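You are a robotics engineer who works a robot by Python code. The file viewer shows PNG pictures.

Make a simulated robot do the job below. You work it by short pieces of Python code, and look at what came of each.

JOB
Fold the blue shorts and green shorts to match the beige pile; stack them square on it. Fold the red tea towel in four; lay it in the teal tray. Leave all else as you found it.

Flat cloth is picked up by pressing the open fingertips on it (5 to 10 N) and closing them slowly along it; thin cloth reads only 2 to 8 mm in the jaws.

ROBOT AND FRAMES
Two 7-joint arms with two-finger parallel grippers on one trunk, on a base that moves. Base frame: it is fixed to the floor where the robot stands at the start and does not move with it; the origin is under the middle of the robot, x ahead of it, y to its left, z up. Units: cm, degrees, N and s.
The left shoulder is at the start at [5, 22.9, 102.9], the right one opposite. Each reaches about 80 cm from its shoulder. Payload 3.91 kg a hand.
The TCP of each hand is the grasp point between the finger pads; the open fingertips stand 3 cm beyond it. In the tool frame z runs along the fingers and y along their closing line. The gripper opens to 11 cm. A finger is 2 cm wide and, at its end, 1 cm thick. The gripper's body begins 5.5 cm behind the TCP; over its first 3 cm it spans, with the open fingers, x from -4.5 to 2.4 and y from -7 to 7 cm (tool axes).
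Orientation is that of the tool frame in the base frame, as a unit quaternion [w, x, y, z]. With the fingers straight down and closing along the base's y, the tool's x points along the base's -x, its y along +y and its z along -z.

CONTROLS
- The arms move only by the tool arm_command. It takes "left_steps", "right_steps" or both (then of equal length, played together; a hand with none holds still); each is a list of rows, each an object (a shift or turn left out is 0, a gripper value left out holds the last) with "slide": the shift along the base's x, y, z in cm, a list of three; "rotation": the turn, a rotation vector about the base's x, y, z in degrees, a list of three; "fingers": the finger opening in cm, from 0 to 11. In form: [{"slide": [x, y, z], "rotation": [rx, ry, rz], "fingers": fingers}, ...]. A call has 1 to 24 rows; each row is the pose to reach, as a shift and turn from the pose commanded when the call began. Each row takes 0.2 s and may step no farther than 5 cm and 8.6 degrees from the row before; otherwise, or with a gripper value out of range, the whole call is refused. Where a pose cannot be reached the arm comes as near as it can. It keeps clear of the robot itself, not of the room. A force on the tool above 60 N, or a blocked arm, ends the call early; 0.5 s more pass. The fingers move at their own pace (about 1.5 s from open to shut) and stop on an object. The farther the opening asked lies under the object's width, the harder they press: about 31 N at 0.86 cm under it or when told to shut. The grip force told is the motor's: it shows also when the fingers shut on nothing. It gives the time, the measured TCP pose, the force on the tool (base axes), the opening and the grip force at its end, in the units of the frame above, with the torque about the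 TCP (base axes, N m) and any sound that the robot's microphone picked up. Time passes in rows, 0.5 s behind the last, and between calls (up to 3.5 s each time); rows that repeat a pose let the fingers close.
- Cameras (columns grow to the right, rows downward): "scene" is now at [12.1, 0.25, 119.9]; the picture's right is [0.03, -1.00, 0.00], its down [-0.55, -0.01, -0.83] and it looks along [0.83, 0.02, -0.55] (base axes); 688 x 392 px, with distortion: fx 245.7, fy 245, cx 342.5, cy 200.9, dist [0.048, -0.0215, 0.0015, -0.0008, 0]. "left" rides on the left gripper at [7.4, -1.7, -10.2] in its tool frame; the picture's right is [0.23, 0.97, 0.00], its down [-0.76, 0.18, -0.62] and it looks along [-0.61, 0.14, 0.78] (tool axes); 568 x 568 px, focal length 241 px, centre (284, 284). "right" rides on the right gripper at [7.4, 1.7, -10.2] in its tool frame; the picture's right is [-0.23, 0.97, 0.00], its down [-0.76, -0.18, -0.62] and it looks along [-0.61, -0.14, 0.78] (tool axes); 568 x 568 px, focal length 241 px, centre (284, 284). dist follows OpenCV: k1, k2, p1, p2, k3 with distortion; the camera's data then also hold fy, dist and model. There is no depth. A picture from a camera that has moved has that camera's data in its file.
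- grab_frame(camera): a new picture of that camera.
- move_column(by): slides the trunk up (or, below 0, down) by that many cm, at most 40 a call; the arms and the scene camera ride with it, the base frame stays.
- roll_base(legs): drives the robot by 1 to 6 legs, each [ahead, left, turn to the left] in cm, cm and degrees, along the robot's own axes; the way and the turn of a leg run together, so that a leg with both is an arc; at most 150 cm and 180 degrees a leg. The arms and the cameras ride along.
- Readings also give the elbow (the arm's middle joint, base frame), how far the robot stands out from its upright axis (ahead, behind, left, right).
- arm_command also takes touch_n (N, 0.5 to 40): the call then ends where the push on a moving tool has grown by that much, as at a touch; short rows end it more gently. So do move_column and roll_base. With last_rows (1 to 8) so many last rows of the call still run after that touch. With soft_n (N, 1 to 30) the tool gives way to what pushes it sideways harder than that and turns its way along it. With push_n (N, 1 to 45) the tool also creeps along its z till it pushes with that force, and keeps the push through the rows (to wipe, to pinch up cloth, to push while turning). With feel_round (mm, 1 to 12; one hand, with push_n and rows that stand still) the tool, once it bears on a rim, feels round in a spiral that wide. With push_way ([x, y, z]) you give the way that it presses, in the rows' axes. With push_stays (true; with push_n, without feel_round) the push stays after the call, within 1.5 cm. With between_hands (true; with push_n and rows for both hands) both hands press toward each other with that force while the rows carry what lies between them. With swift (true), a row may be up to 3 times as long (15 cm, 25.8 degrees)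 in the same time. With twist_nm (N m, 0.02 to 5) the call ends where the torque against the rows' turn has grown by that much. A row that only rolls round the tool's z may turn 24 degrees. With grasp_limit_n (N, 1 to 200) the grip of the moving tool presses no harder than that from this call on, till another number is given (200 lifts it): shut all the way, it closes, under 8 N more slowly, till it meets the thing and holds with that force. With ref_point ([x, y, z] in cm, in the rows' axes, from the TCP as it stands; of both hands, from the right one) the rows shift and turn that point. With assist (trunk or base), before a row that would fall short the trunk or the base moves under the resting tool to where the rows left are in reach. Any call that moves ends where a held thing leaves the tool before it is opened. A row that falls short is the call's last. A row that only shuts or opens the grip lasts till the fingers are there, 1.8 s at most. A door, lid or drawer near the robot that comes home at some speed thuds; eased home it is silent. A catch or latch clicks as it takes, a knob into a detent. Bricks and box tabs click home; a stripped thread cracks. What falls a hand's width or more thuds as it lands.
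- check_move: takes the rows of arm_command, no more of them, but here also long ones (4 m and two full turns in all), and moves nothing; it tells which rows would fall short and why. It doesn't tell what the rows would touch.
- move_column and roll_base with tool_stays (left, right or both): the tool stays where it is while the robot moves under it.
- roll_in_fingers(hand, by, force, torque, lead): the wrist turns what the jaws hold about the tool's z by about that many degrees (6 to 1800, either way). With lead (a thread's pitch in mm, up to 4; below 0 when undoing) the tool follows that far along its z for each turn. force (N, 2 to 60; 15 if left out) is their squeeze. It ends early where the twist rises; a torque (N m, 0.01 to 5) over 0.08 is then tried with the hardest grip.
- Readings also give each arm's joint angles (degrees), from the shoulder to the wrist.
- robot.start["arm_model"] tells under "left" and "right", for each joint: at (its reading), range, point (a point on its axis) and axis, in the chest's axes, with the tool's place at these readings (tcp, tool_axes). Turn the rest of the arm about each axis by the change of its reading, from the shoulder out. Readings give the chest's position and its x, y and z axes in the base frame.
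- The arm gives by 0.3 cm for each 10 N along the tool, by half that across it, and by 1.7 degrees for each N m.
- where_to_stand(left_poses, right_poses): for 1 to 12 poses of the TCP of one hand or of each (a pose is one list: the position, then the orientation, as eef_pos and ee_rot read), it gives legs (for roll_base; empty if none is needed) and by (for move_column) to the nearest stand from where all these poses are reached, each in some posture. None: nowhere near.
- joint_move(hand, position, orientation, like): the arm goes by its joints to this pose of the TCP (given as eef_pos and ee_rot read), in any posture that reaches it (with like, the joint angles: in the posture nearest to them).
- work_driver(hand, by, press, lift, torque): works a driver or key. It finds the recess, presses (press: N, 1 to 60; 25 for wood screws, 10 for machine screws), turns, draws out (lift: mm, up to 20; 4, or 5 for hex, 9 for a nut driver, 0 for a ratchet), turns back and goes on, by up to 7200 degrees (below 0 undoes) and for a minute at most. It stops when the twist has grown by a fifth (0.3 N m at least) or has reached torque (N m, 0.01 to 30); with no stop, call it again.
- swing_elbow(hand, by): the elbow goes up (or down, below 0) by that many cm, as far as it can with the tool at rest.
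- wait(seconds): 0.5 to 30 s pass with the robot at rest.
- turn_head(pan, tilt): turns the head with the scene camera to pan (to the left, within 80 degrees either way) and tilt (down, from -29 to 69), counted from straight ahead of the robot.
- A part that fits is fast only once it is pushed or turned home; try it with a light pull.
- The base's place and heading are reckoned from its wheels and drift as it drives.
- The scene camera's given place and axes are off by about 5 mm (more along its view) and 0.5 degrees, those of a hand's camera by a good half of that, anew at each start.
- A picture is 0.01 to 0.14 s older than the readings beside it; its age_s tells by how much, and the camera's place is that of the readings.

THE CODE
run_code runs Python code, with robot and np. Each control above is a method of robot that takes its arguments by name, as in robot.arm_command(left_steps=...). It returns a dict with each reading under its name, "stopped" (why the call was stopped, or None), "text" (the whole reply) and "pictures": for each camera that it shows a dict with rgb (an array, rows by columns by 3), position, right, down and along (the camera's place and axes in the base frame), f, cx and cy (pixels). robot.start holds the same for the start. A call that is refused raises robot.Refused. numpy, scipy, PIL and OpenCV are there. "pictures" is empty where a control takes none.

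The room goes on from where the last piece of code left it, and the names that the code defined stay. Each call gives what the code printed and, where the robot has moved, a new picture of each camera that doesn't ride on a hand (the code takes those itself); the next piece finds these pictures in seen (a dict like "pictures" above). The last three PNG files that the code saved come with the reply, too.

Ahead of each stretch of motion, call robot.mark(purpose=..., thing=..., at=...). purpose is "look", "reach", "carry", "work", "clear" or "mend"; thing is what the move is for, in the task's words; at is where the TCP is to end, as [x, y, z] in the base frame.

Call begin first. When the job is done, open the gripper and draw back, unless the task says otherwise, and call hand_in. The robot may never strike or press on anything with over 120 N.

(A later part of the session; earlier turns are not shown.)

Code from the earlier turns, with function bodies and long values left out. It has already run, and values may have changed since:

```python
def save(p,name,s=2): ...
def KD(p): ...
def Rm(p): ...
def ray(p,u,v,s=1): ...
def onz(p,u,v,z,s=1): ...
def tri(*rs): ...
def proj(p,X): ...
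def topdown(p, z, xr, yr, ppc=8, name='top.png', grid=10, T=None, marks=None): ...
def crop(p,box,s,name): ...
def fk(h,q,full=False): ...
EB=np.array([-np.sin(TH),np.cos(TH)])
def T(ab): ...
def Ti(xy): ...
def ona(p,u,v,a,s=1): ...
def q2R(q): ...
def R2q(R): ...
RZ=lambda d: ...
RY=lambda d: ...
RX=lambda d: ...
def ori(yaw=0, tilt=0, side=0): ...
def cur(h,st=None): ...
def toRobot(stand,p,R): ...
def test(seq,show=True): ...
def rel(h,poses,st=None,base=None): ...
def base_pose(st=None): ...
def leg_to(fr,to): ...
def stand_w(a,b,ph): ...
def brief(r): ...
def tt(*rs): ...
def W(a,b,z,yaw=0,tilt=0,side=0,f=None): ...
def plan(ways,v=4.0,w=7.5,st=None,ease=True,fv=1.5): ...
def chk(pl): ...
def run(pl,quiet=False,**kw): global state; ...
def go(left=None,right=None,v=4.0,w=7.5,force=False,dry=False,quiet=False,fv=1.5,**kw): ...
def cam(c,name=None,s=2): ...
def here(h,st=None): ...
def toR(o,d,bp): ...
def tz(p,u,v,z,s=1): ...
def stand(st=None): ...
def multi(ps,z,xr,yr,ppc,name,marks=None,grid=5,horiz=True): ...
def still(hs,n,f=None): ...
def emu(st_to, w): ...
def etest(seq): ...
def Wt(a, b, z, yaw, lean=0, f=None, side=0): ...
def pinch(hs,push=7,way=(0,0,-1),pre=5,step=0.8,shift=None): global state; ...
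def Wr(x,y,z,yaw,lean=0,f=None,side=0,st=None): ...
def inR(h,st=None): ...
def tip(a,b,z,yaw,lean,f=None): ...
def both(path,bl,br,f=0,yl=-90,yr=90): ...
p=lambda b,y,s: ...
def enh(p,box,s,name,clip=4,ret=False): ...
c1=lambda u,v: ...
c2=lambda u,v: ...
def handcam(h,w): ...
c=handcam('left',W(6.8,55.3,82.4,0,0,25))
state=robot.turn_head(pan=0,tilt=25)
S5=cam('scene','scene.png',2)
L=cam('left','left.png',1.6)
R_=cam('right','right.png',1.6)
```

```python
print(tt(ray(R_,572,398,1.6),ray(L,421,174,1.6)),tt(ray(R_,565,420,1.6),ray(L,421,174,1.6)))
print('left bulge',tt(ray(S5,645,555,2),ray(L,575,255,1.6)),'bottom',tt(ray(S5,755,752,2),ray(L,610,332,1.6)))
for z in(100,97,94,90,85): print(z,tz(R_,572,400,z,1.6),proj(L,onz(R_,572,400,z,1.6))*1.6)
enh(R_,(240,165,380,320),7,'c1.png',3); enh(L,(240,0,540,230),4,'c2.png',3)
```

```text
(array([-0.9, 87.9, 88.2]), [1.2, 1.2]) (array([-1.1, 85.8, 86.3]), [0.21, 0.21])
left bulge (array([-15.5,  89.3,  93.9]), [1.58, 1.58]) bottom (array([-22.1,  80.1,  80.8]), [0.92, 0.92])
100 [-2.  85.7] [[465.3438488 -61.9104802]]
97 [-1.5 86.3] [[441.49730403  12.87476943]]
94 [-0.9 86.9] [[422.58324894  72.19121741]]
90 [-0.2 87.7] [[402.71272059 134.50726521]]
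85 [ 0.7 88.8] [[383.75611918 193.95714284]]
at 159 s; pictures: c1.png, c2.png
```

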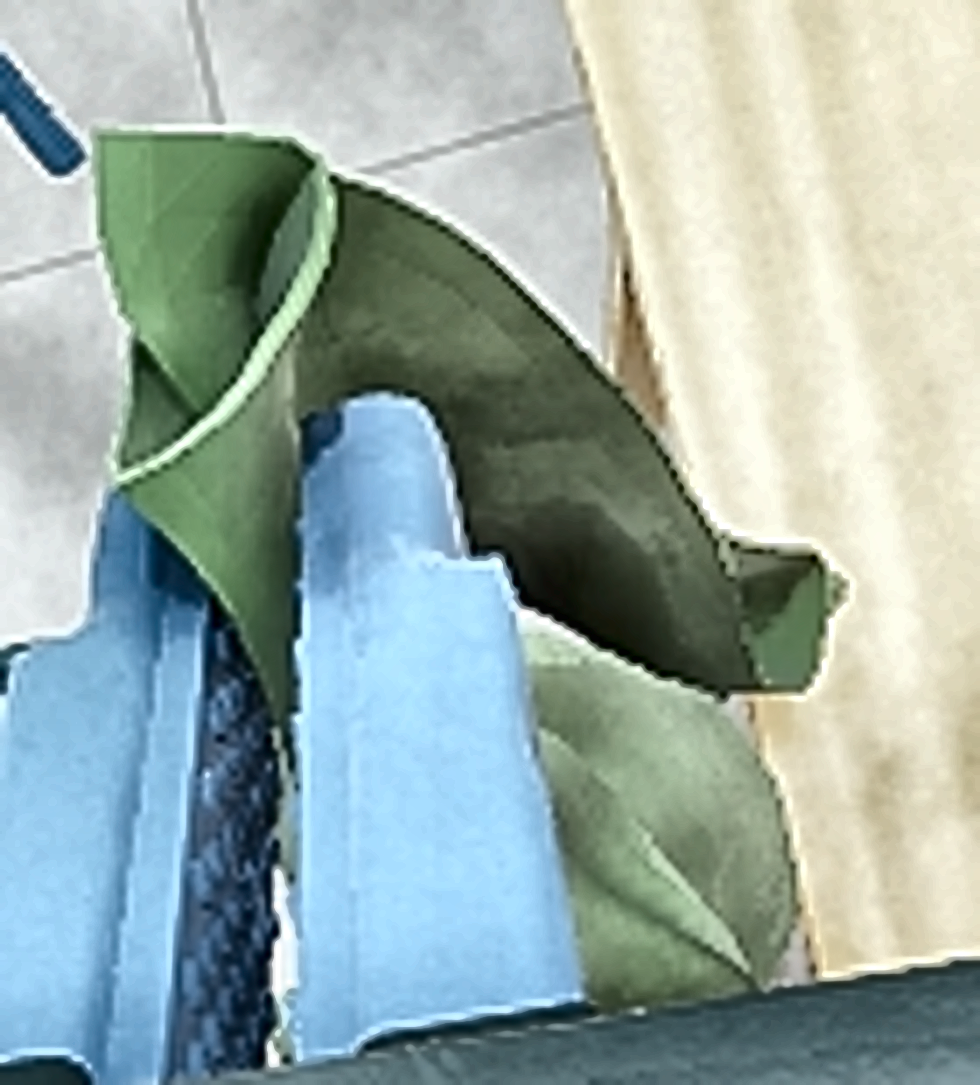

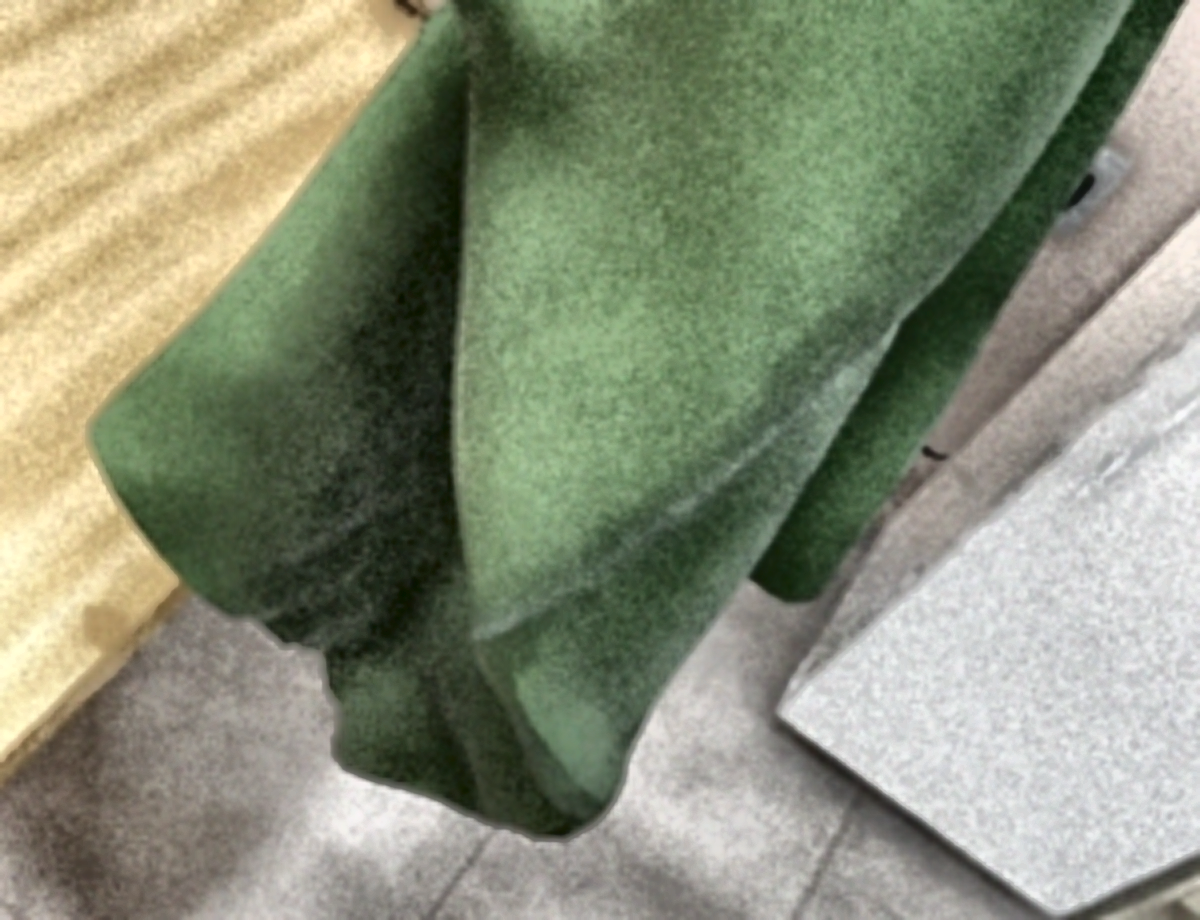

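```python
robot.mark(purpose='reach',thing='green shorts',at=[*T([-4.5,85]),99])
go(left=[W(-6,101,101,-85,72,f=6)],v=3)
L=cam('left'); R_=cam('right'); S5=cam('scene'); enh(L,(0,0,568,330),2.6,'c2.png',2.5); enh(R_,(220,130,400,320),6,'c1.png',3)
```

```text
stopped None; time 160.7; robot x, y, heading [5.94, 65.01, -5.0]; chest position [5.92, 64.55, 105.06]; stands out [58.0, 30.0, 53.0, 36.0]; 
left ab z [ -6. 101. 101.] F [0.7, 0.2, 0.7] gap 5.89 grip 0.0 q [79.2, 53.4, -70.8, 85.1, -33.9, 61.8, -68.2] elb [-34. 132. 102.]
right ab z [-12.5  77.9 135. ] F [0.4, -0.1, -3.2] gap 0.5 grip 26.6 q [130.9, 15.0, -69.4, 36.9, -48.8, 106.1, -34.0] elb [-30.  56. 126.]
  > left joints allow a turn about the tool's z of: [120.0, -280.0]
at 161 s; pictures: scene, c2.png, c1.png
```

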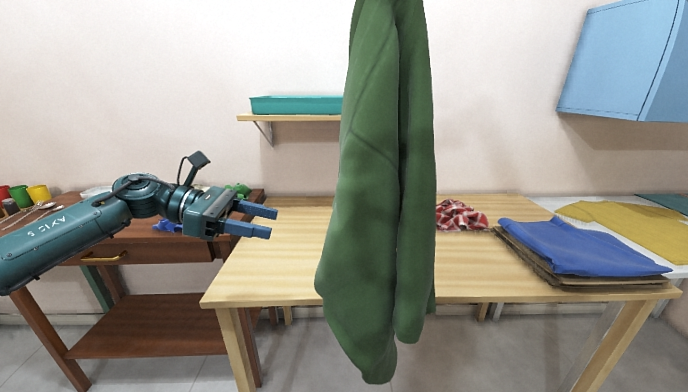

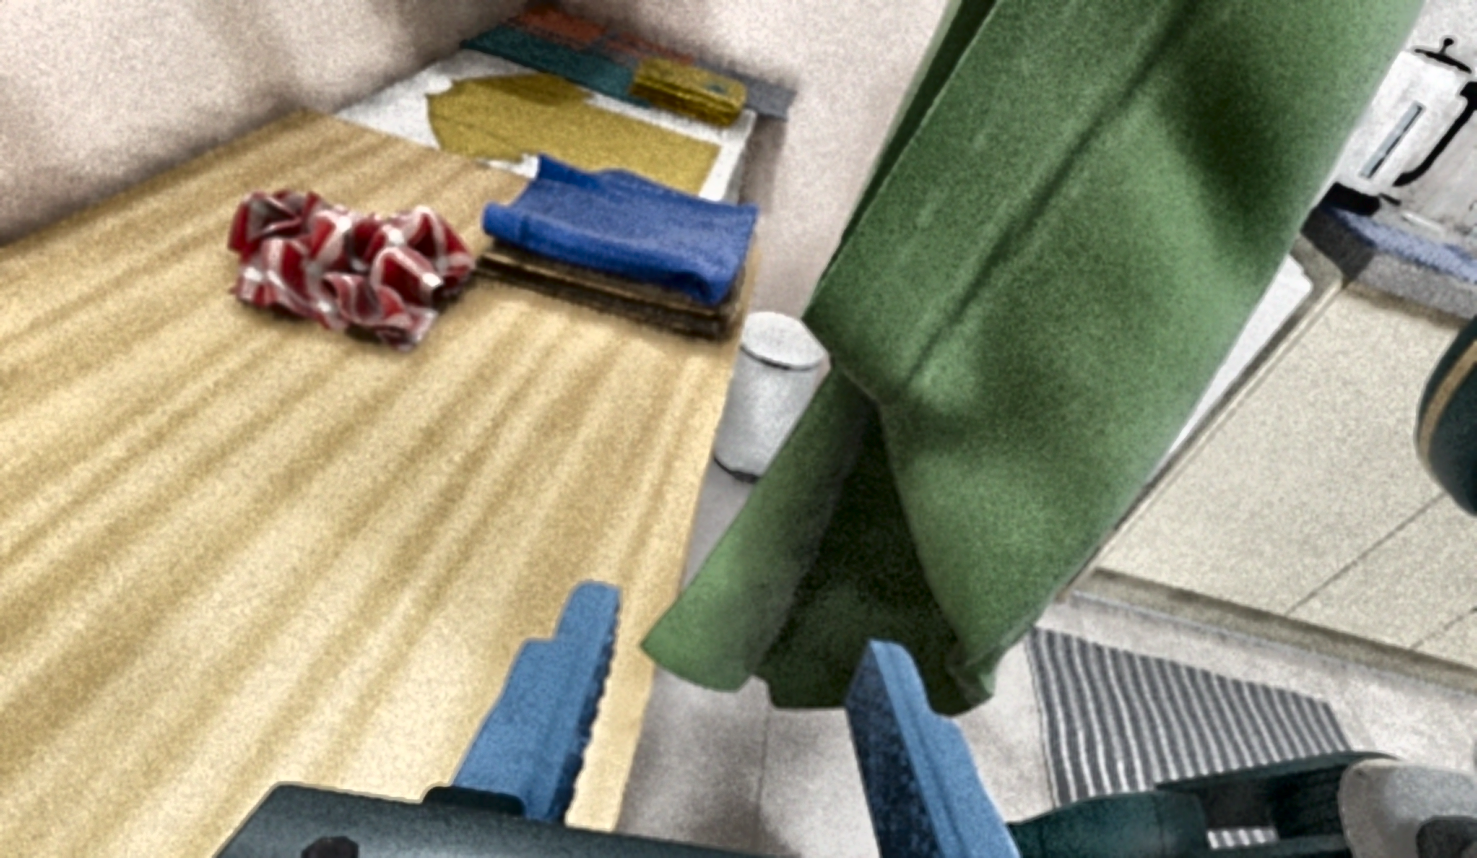

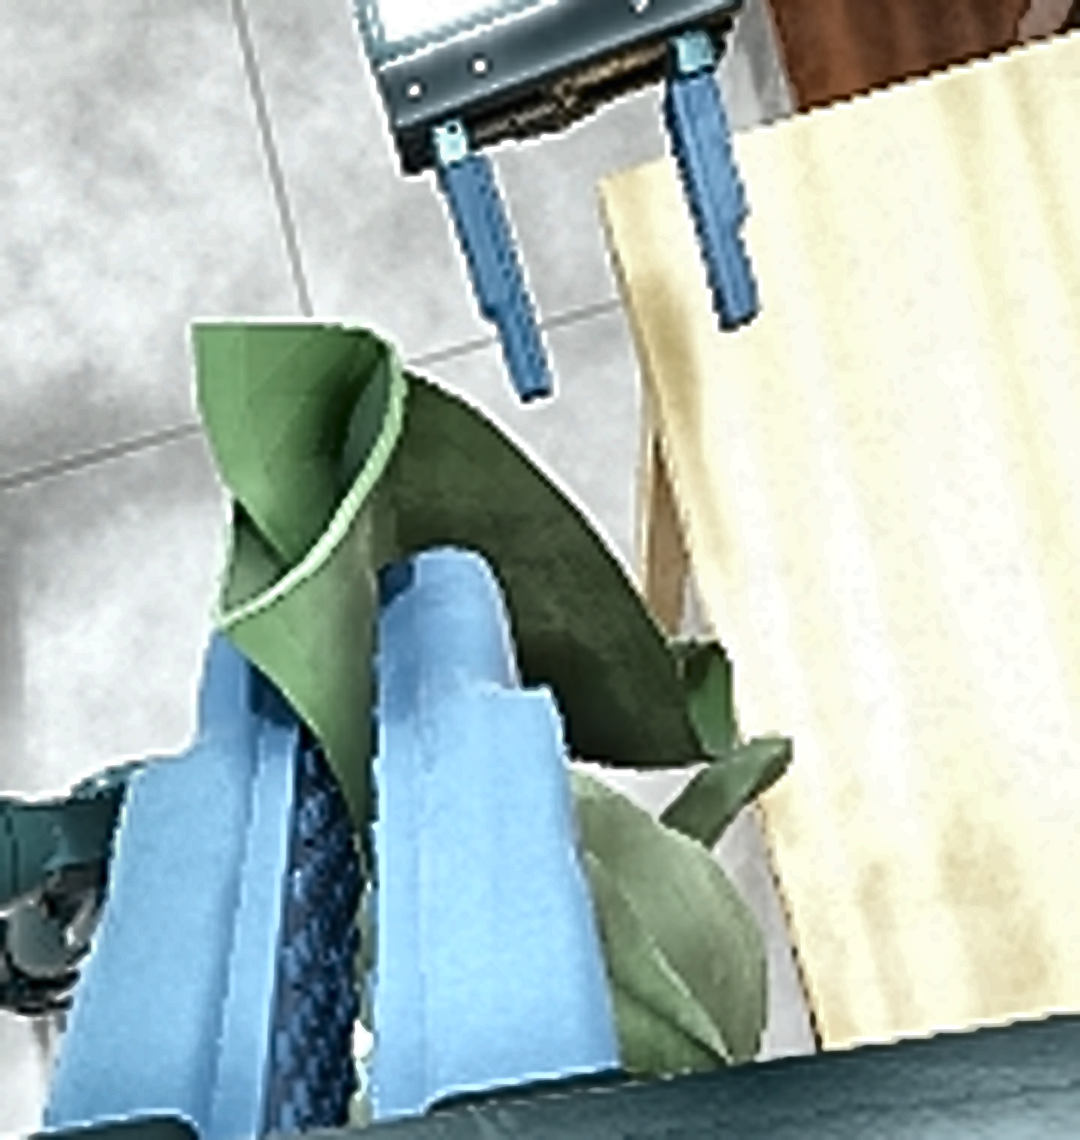

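```python
L=cam('left'); R_=cam('right'); S5=cam('scene'); enh(L,(200,0,500,300),4,'c2.png',2.5); enh(R_,(220,130,400,320),6,'c1.png',3); enh(S5,(290,100,460,392),4,'c3.png',2.5)
```

```text
at 165 s; pictures: c2.png, c1.png, c3.png
```

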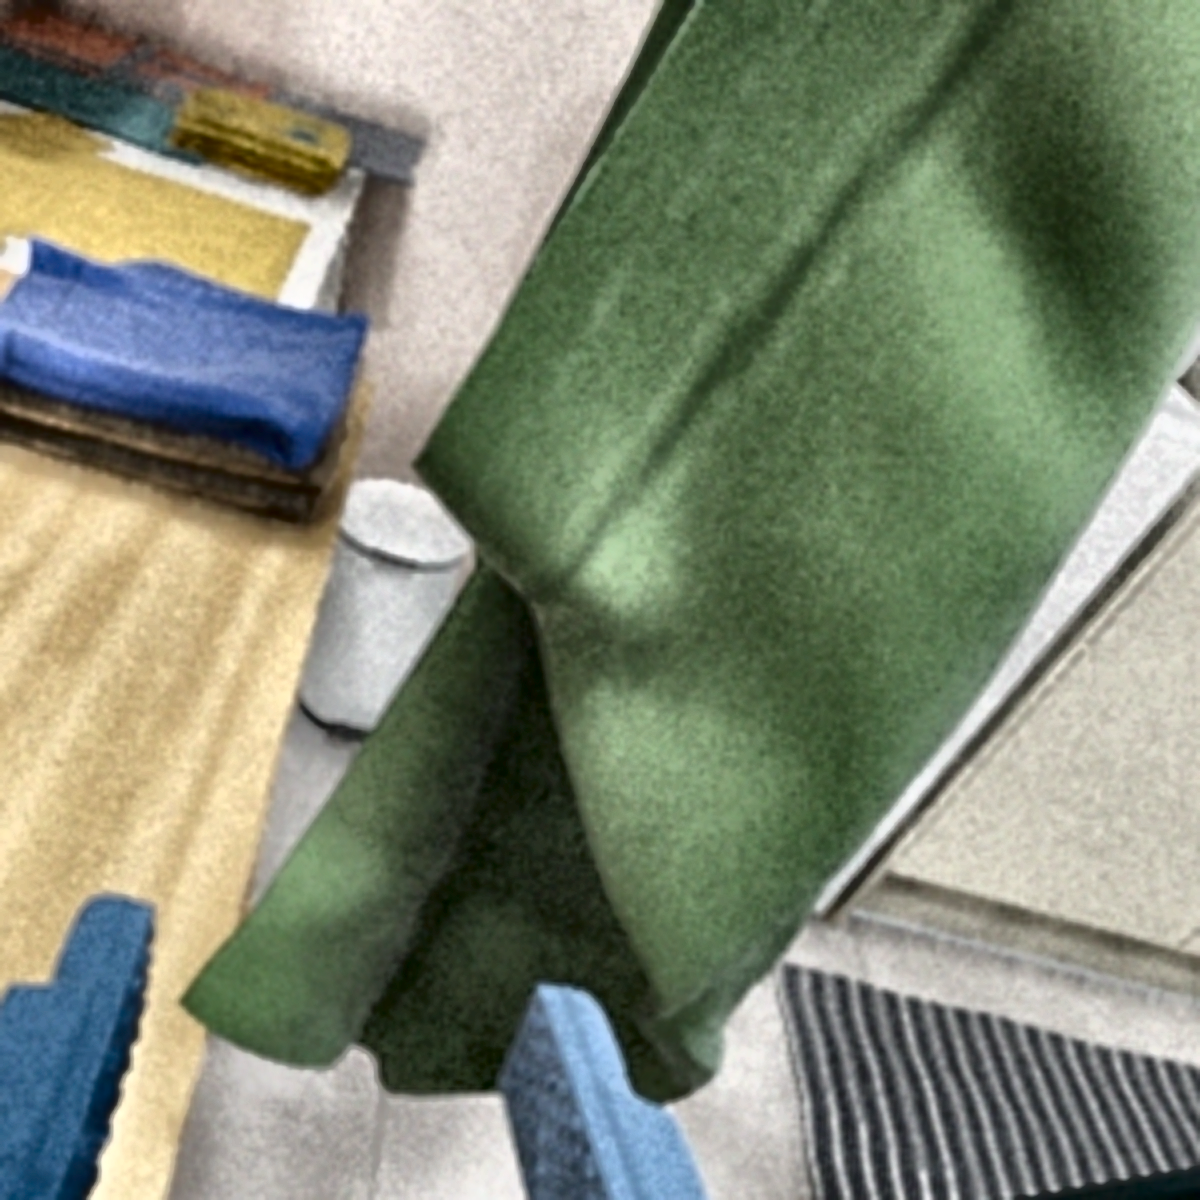

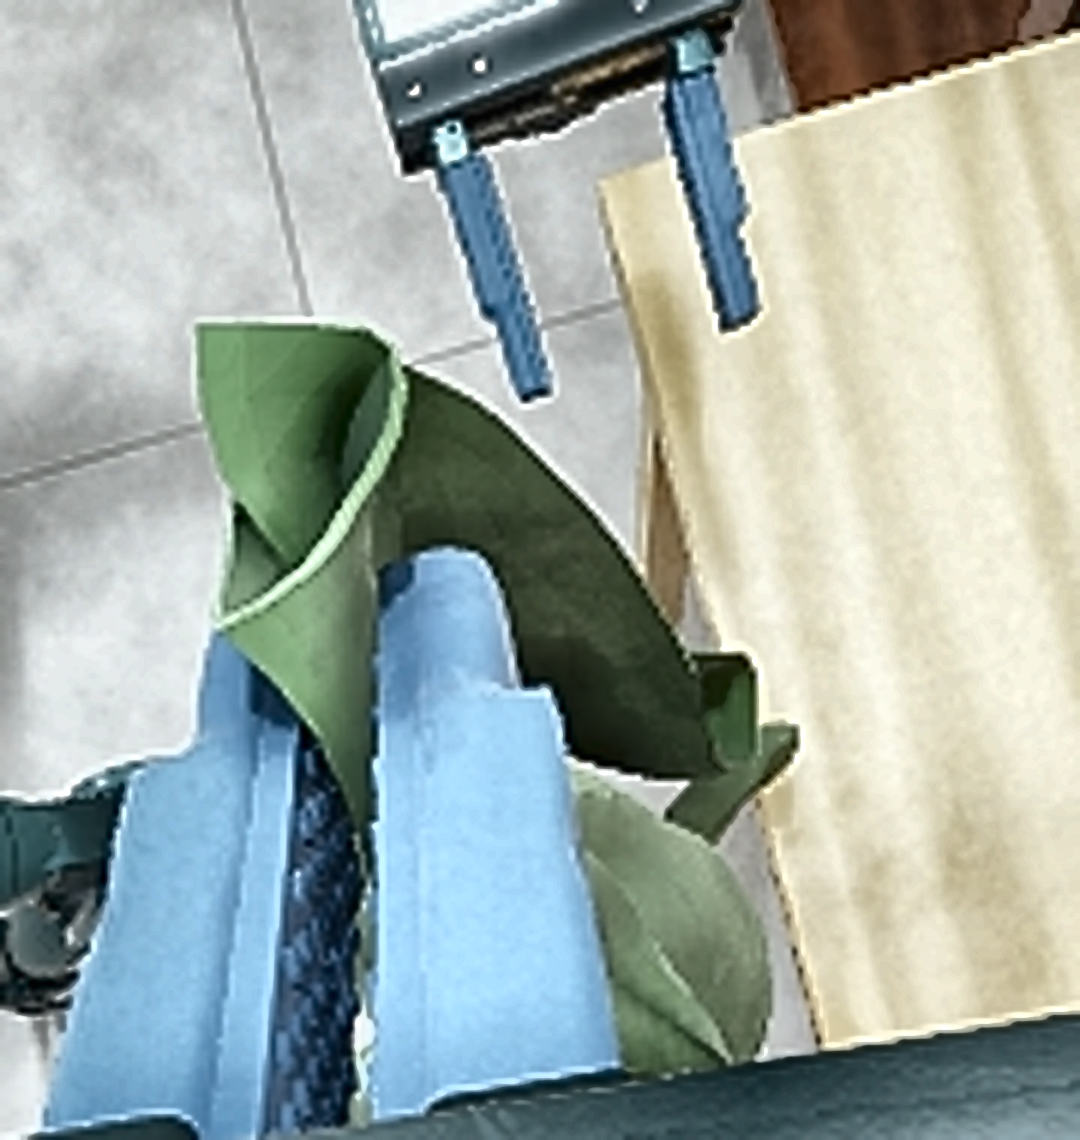

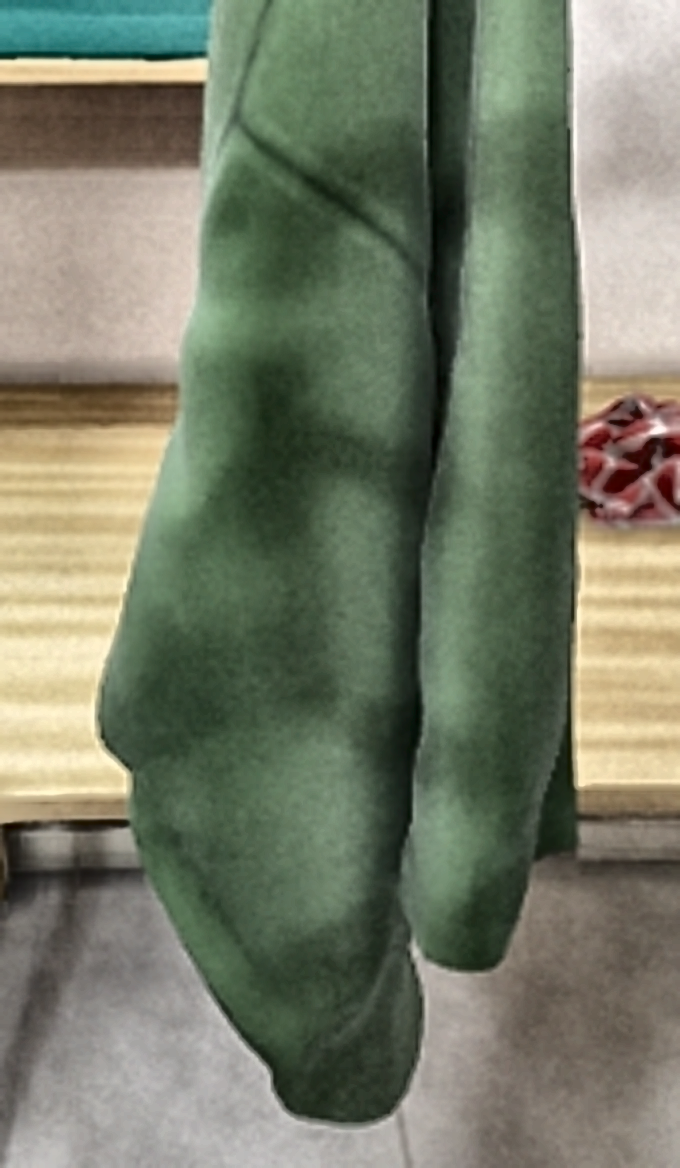

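```python
o,d=ray(L,200+415/4,465/4); A=cur('right')[0]+cur('right')[1].apply([0,0,3])
for t in range(18,36,2):
    X=o+t*d; uv=proj(R_,X)[0]; print(t,np.r_[Ti(X),X[2]].round(1),'c1',((uv-[220,130])*6).round(0),'scene c3',((proj(S5,X)[0]-[290,100])*4).round(0),'|AB|',np.linalg.norm(X-A).round(1))
o,d=ray(L,200+560/4,595/4)
for t in range(18,32,2):
    X=o+t*d; uv=proj(R_,X)[0]; print('seam',t,np.r_[Ti(X),X[2]].round(1),'c1',((uv-[220,130])*6).round(0),'scene c3',((proj(S5,X)[0]-[290,100])*4).round(0))
```

```text
18 [ -5.1  91.7 104.8] c1 [696. 512.] scene c3 [ 73. 396.] |AB| 31.3
20 [ -5.1  89.9 104. ] c1 [709. 578.] scene c3 [114. 410.] |AB| 31.3
22 [ -5.1  88.  103.3] c1 [721. 643.] scene c3 [155. 424.] |AB| 31.5
24 [ -5.1  86.1 102.6] c1 [733. 707.] scene c3 [195. 438.] |AB| 31.7
26 [ -5.1  84.3 101.9] c1 [745. 770.] scene c3 [235. 451.] |AB| 32.1
28 [ -5.1  82.4 101.2] c1 [757. 831.] scene c3 [275. 465.] |AB| 32.6
30 [ -5.1  80.5 100.5] c1 [768. 891.] scene c3 [314. 478.] |AB| 33.2
32 [-5.1 78.6 99.8] c1 [780. 950.] scene c3 [353. 491.] |AB| 33.9
34 [-5.1 76.8 99.1] c1 [ 791. 1008.] scene c3 [391. 504.] |AB| 34.7
seam 18 [ -7.8  92.3 103.9] c1 [602. 527.] scene c3 [ 51. 440.]
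seam 20 [ -8.1  90.5 103.1] c1 [605. 593.] scene c3 [ 93. 460.]
seam 22 [ -8.4  88.7 102.3] c1 [608. 657.] scene c3 [134. 480.]
seam 24 [ -8.7  86.9 101.5] c1 [611. 720.] scene c3 [175. 499.]
seam 26 [ -9.   85.1 100.7] c1 [614. 780.] scene c3 [216. 519.]
seam 28 [-9.3 83.3 99.8] c1 [617. 840.] scene c3 [257. 539.]
seam 30 [-9.6 81.5 99. ] c1 [620. 898.] scene c3 [298. 558.]
at 165 s; pictures: none, as the robot has not moved
```

```python
pR,RR=cur('right')
go(right=[(pR,RR*RZ(-75),0)],w=5)
state=robot.wait(seconds=2)
L=cam('left'); R_=cam('right'); S5=cam('scene'); enh(L,(150,0,550,330),3.4,'c2.png',2.5); save(R_,'c1.png',2); enh(S5,(250,60,480,392),3.6,'c3.png',2.5)
```

```text
stopped None; time 171.6; robot x, y, heading [5.94, 65.0, -5.0]; chest position [5.92, 64.55, 105.06]; stands out [58.0, 30.0, 53.0, 36.0]; 
left ab z [ -6. 101. 101.] F [0.5, 0.3, 0.8] gap 5.89 grip 0.0 q [79.2, 53.5, -70.8, 85.2, -33.9, 61.7, -68.1] elb [-34. 132. 102.]
right ab z [-12.4  77.9 135. ] F [0.4, -0.2, -3.0] gap 0.5 grip 26.4 q [128.4, 14.0, -60.7, 36.9, -56.1, 108.1, -107.3] elb [-30.  56. 125.]
  > right joints allow a turn about the tool's z of: [290.0, -60.0]
at 174 s; pictures: scene, c2.png, c1.png, c3.png
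```

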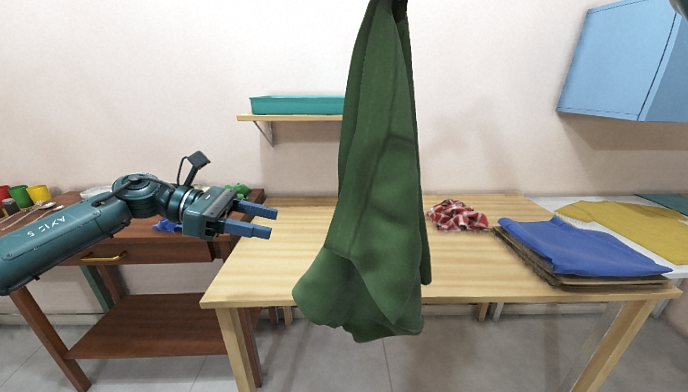

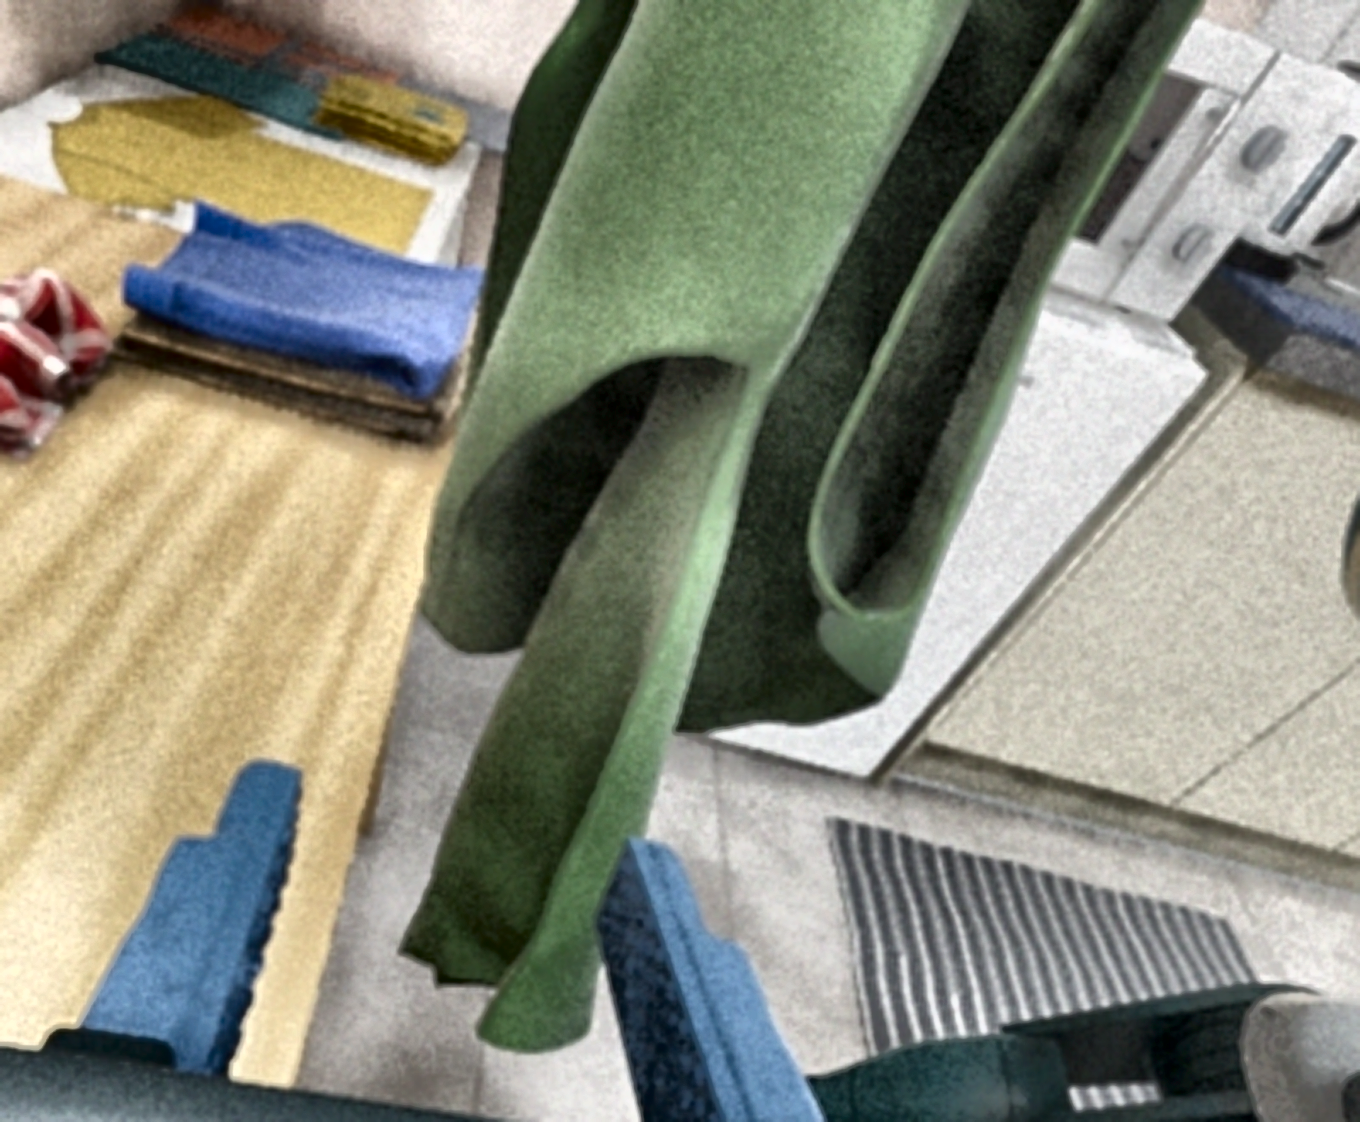

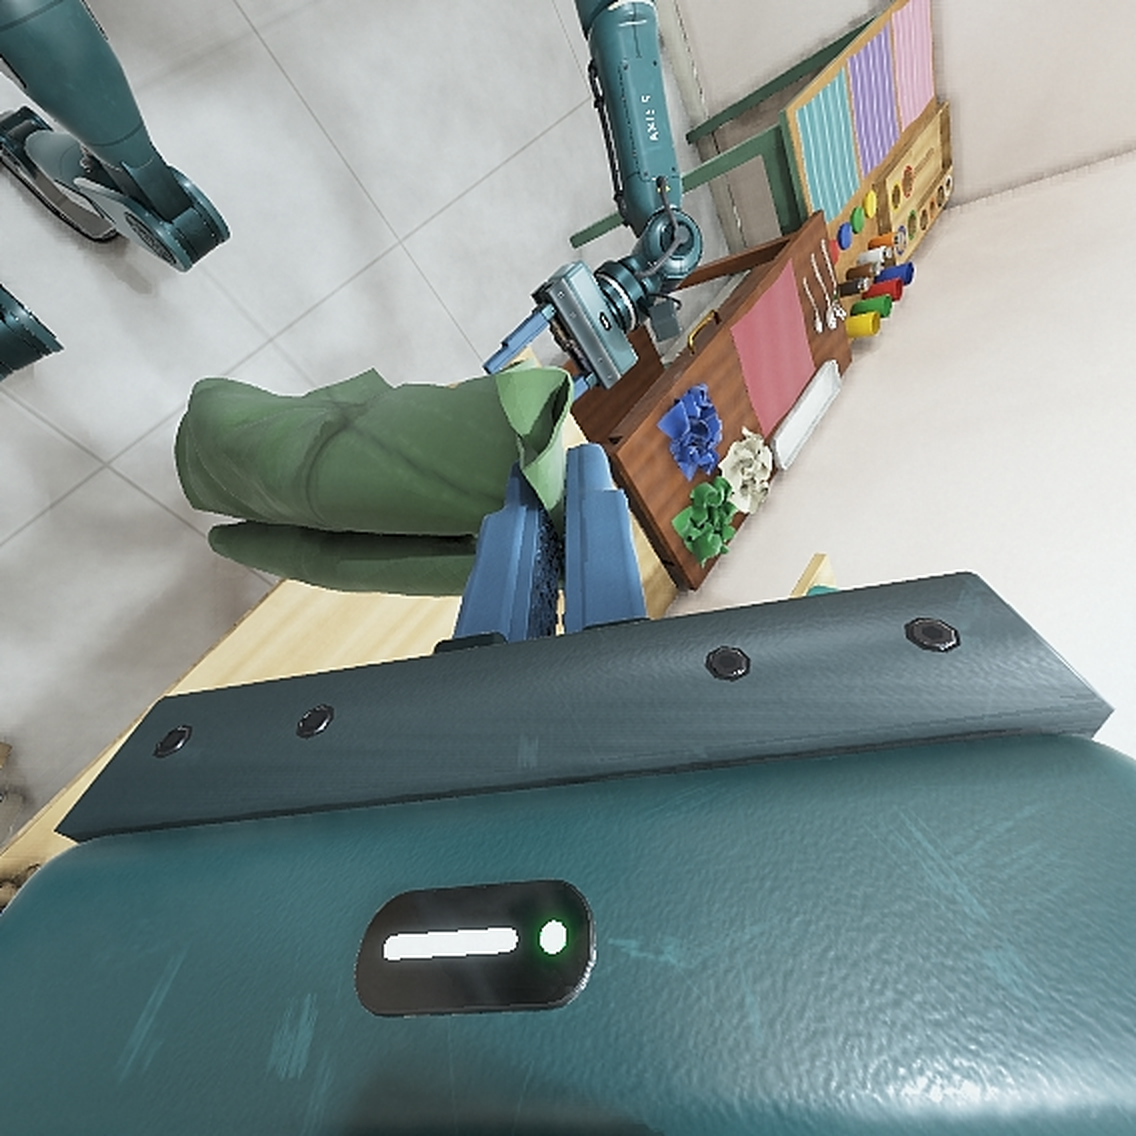

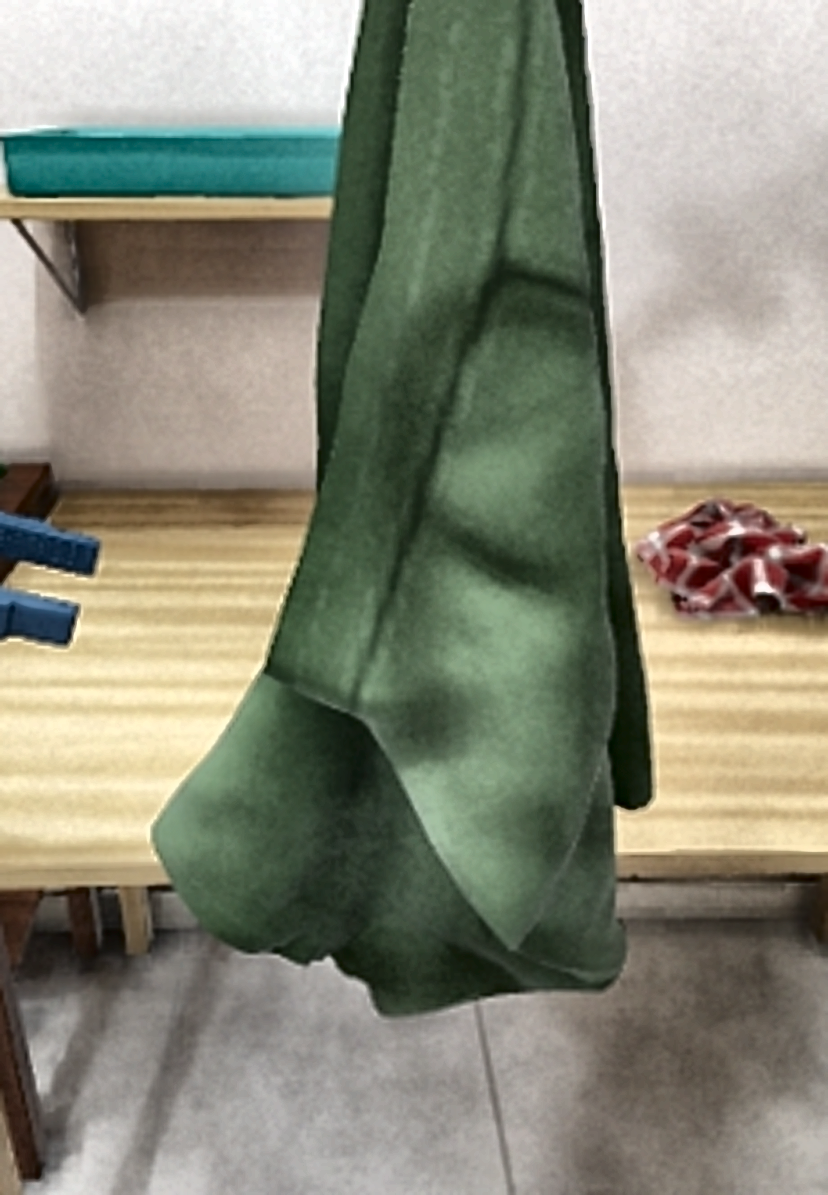

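```python
L=cam('left'); S5=cam('scene'); enh(L,(150,0,550,330),3.4,'c2.png',2.5); enh(S5,(250,60,480,392),3.6,'c3.png',2.5)
c2=lambda u,v:ray(L,150+u/3.4,v/3.4); c3=lambda u,v:ray(S5,250+u/3.6,60+v/3.6)
print('B',tt(c2(890,614),c3(265,672)),'seam',tt(c2(880,695),c3(362,715)))
def on_b(r,b):
    o,d=r; t=(b-Ti(o)[1])/(d[:2]@EB); X=o+t*d; return np.r_[Ti(X),X[2]].round(1)
for uv in((812,540),(915,600),(860,400),(1005,400),(740,500)): print(uv,on_b(c2(*uv),87))
```

```text
B (array([-15.2,  88.2, 101.4]), [0.08, 0.08]) seam (array([-16.9,  85.1,  99. ]), [1.63, 1.63])
(812, 540) [-13.   87.  101.9]
(915, 600) [-16.2  87.  101.3]
(860, 400) [-12.3  87.  104.9]
(1005, 400) [-15.1  87.  105.7]
(740, 500) [-10.8  87.  102.3]
at 177 s; pictures: c2.png, c3.png
```

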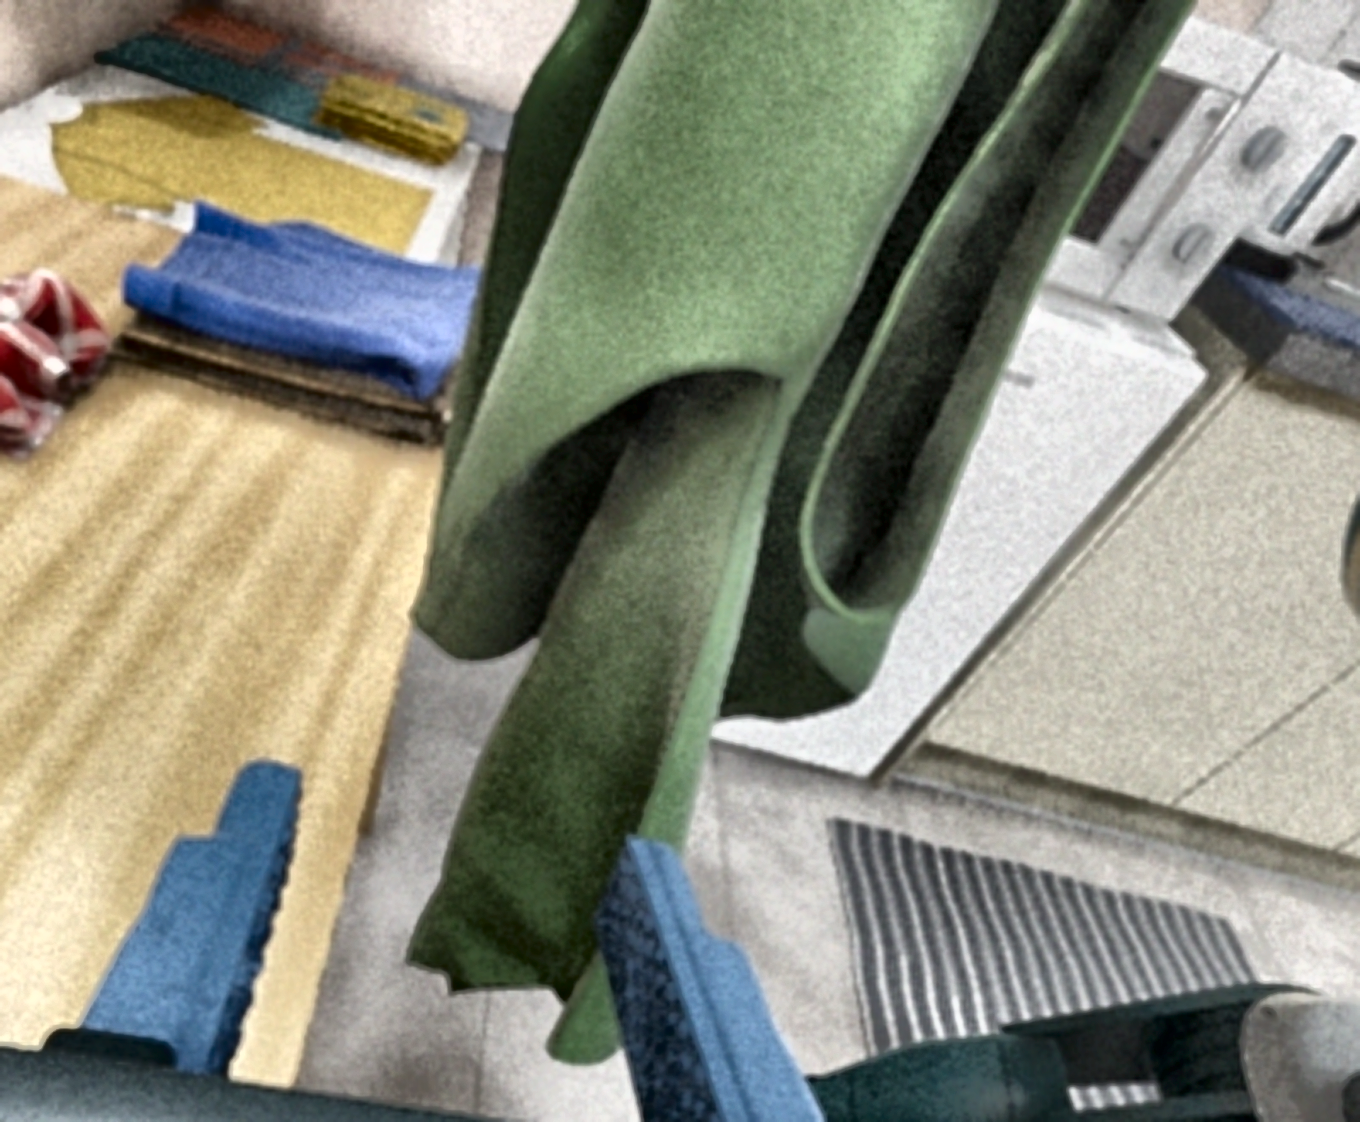

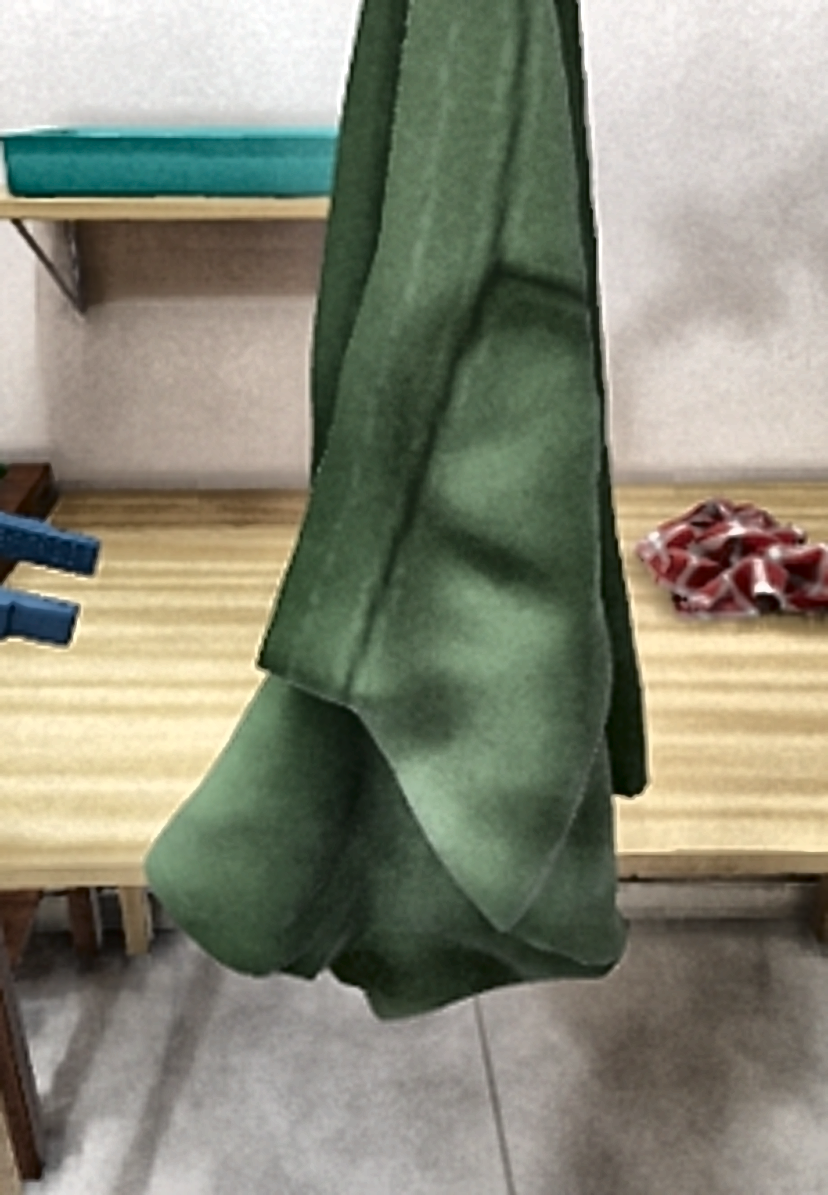

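```python
print(on_b(c2(865,695),84.3),on_b(c2(802,540),88.3),on_b(c2(905,600),88.3),on_b(c2(768,540),88))
def Wtip(a,b,z,yaw,tilt,side=0,f=None):
    p,R,f=W(a,b,z,yaw,tilt,side,f); return (p-R.apply([0,0,3]),R,f)
go(left=[Wtip(-13,96,104,-95,75,f=4.6),Wtip(-14.0,91,103.4,-98,75,f=4.6)],v=2.5)
state=robot.wait(seconds=1)
L=cam('left'); S5=cam('scene'); enh(L,(150,60,450,330),4,'c2.png',2.5); enh(S5,(220,160,420,330),6,'c3.png',2.5)
```

```text
[-18.2  84.3  96.8] [-12.3  88.3 102.4] [-15.3  88.3 101.8] [-11.6  88.  102. ]
stopped None; time 182.5; robot x, y, heading [5.94, 65.01, -5.0]; chest position [5.91, 64.55, 105.12]; stands out [53.0, 30.0, 53.0, 36.0]; 
left ab z [-13.6  93.9 104.2] F [0.7, 0.5, 0.8] gap 4.68 grip 0.2 q [80.4, 51.4, -69.7, 97.8, -30.8, 60.3, -64.3] elb [-34. 131. 102.]
right ab z [-12.5  78.  135. ] F [0.2, 0.1, -3.2] gap 0.5 grip 26.7 q [128.2, 14.2, -60.7, 37.5, -56.1, 107.9, -106.9] elb [-30.  56. 125.]
  > left joints allow a turn about the tool's z of: [130.0, -280.0]
at 184 s; pictures: scene, c2.png, c3.png
```

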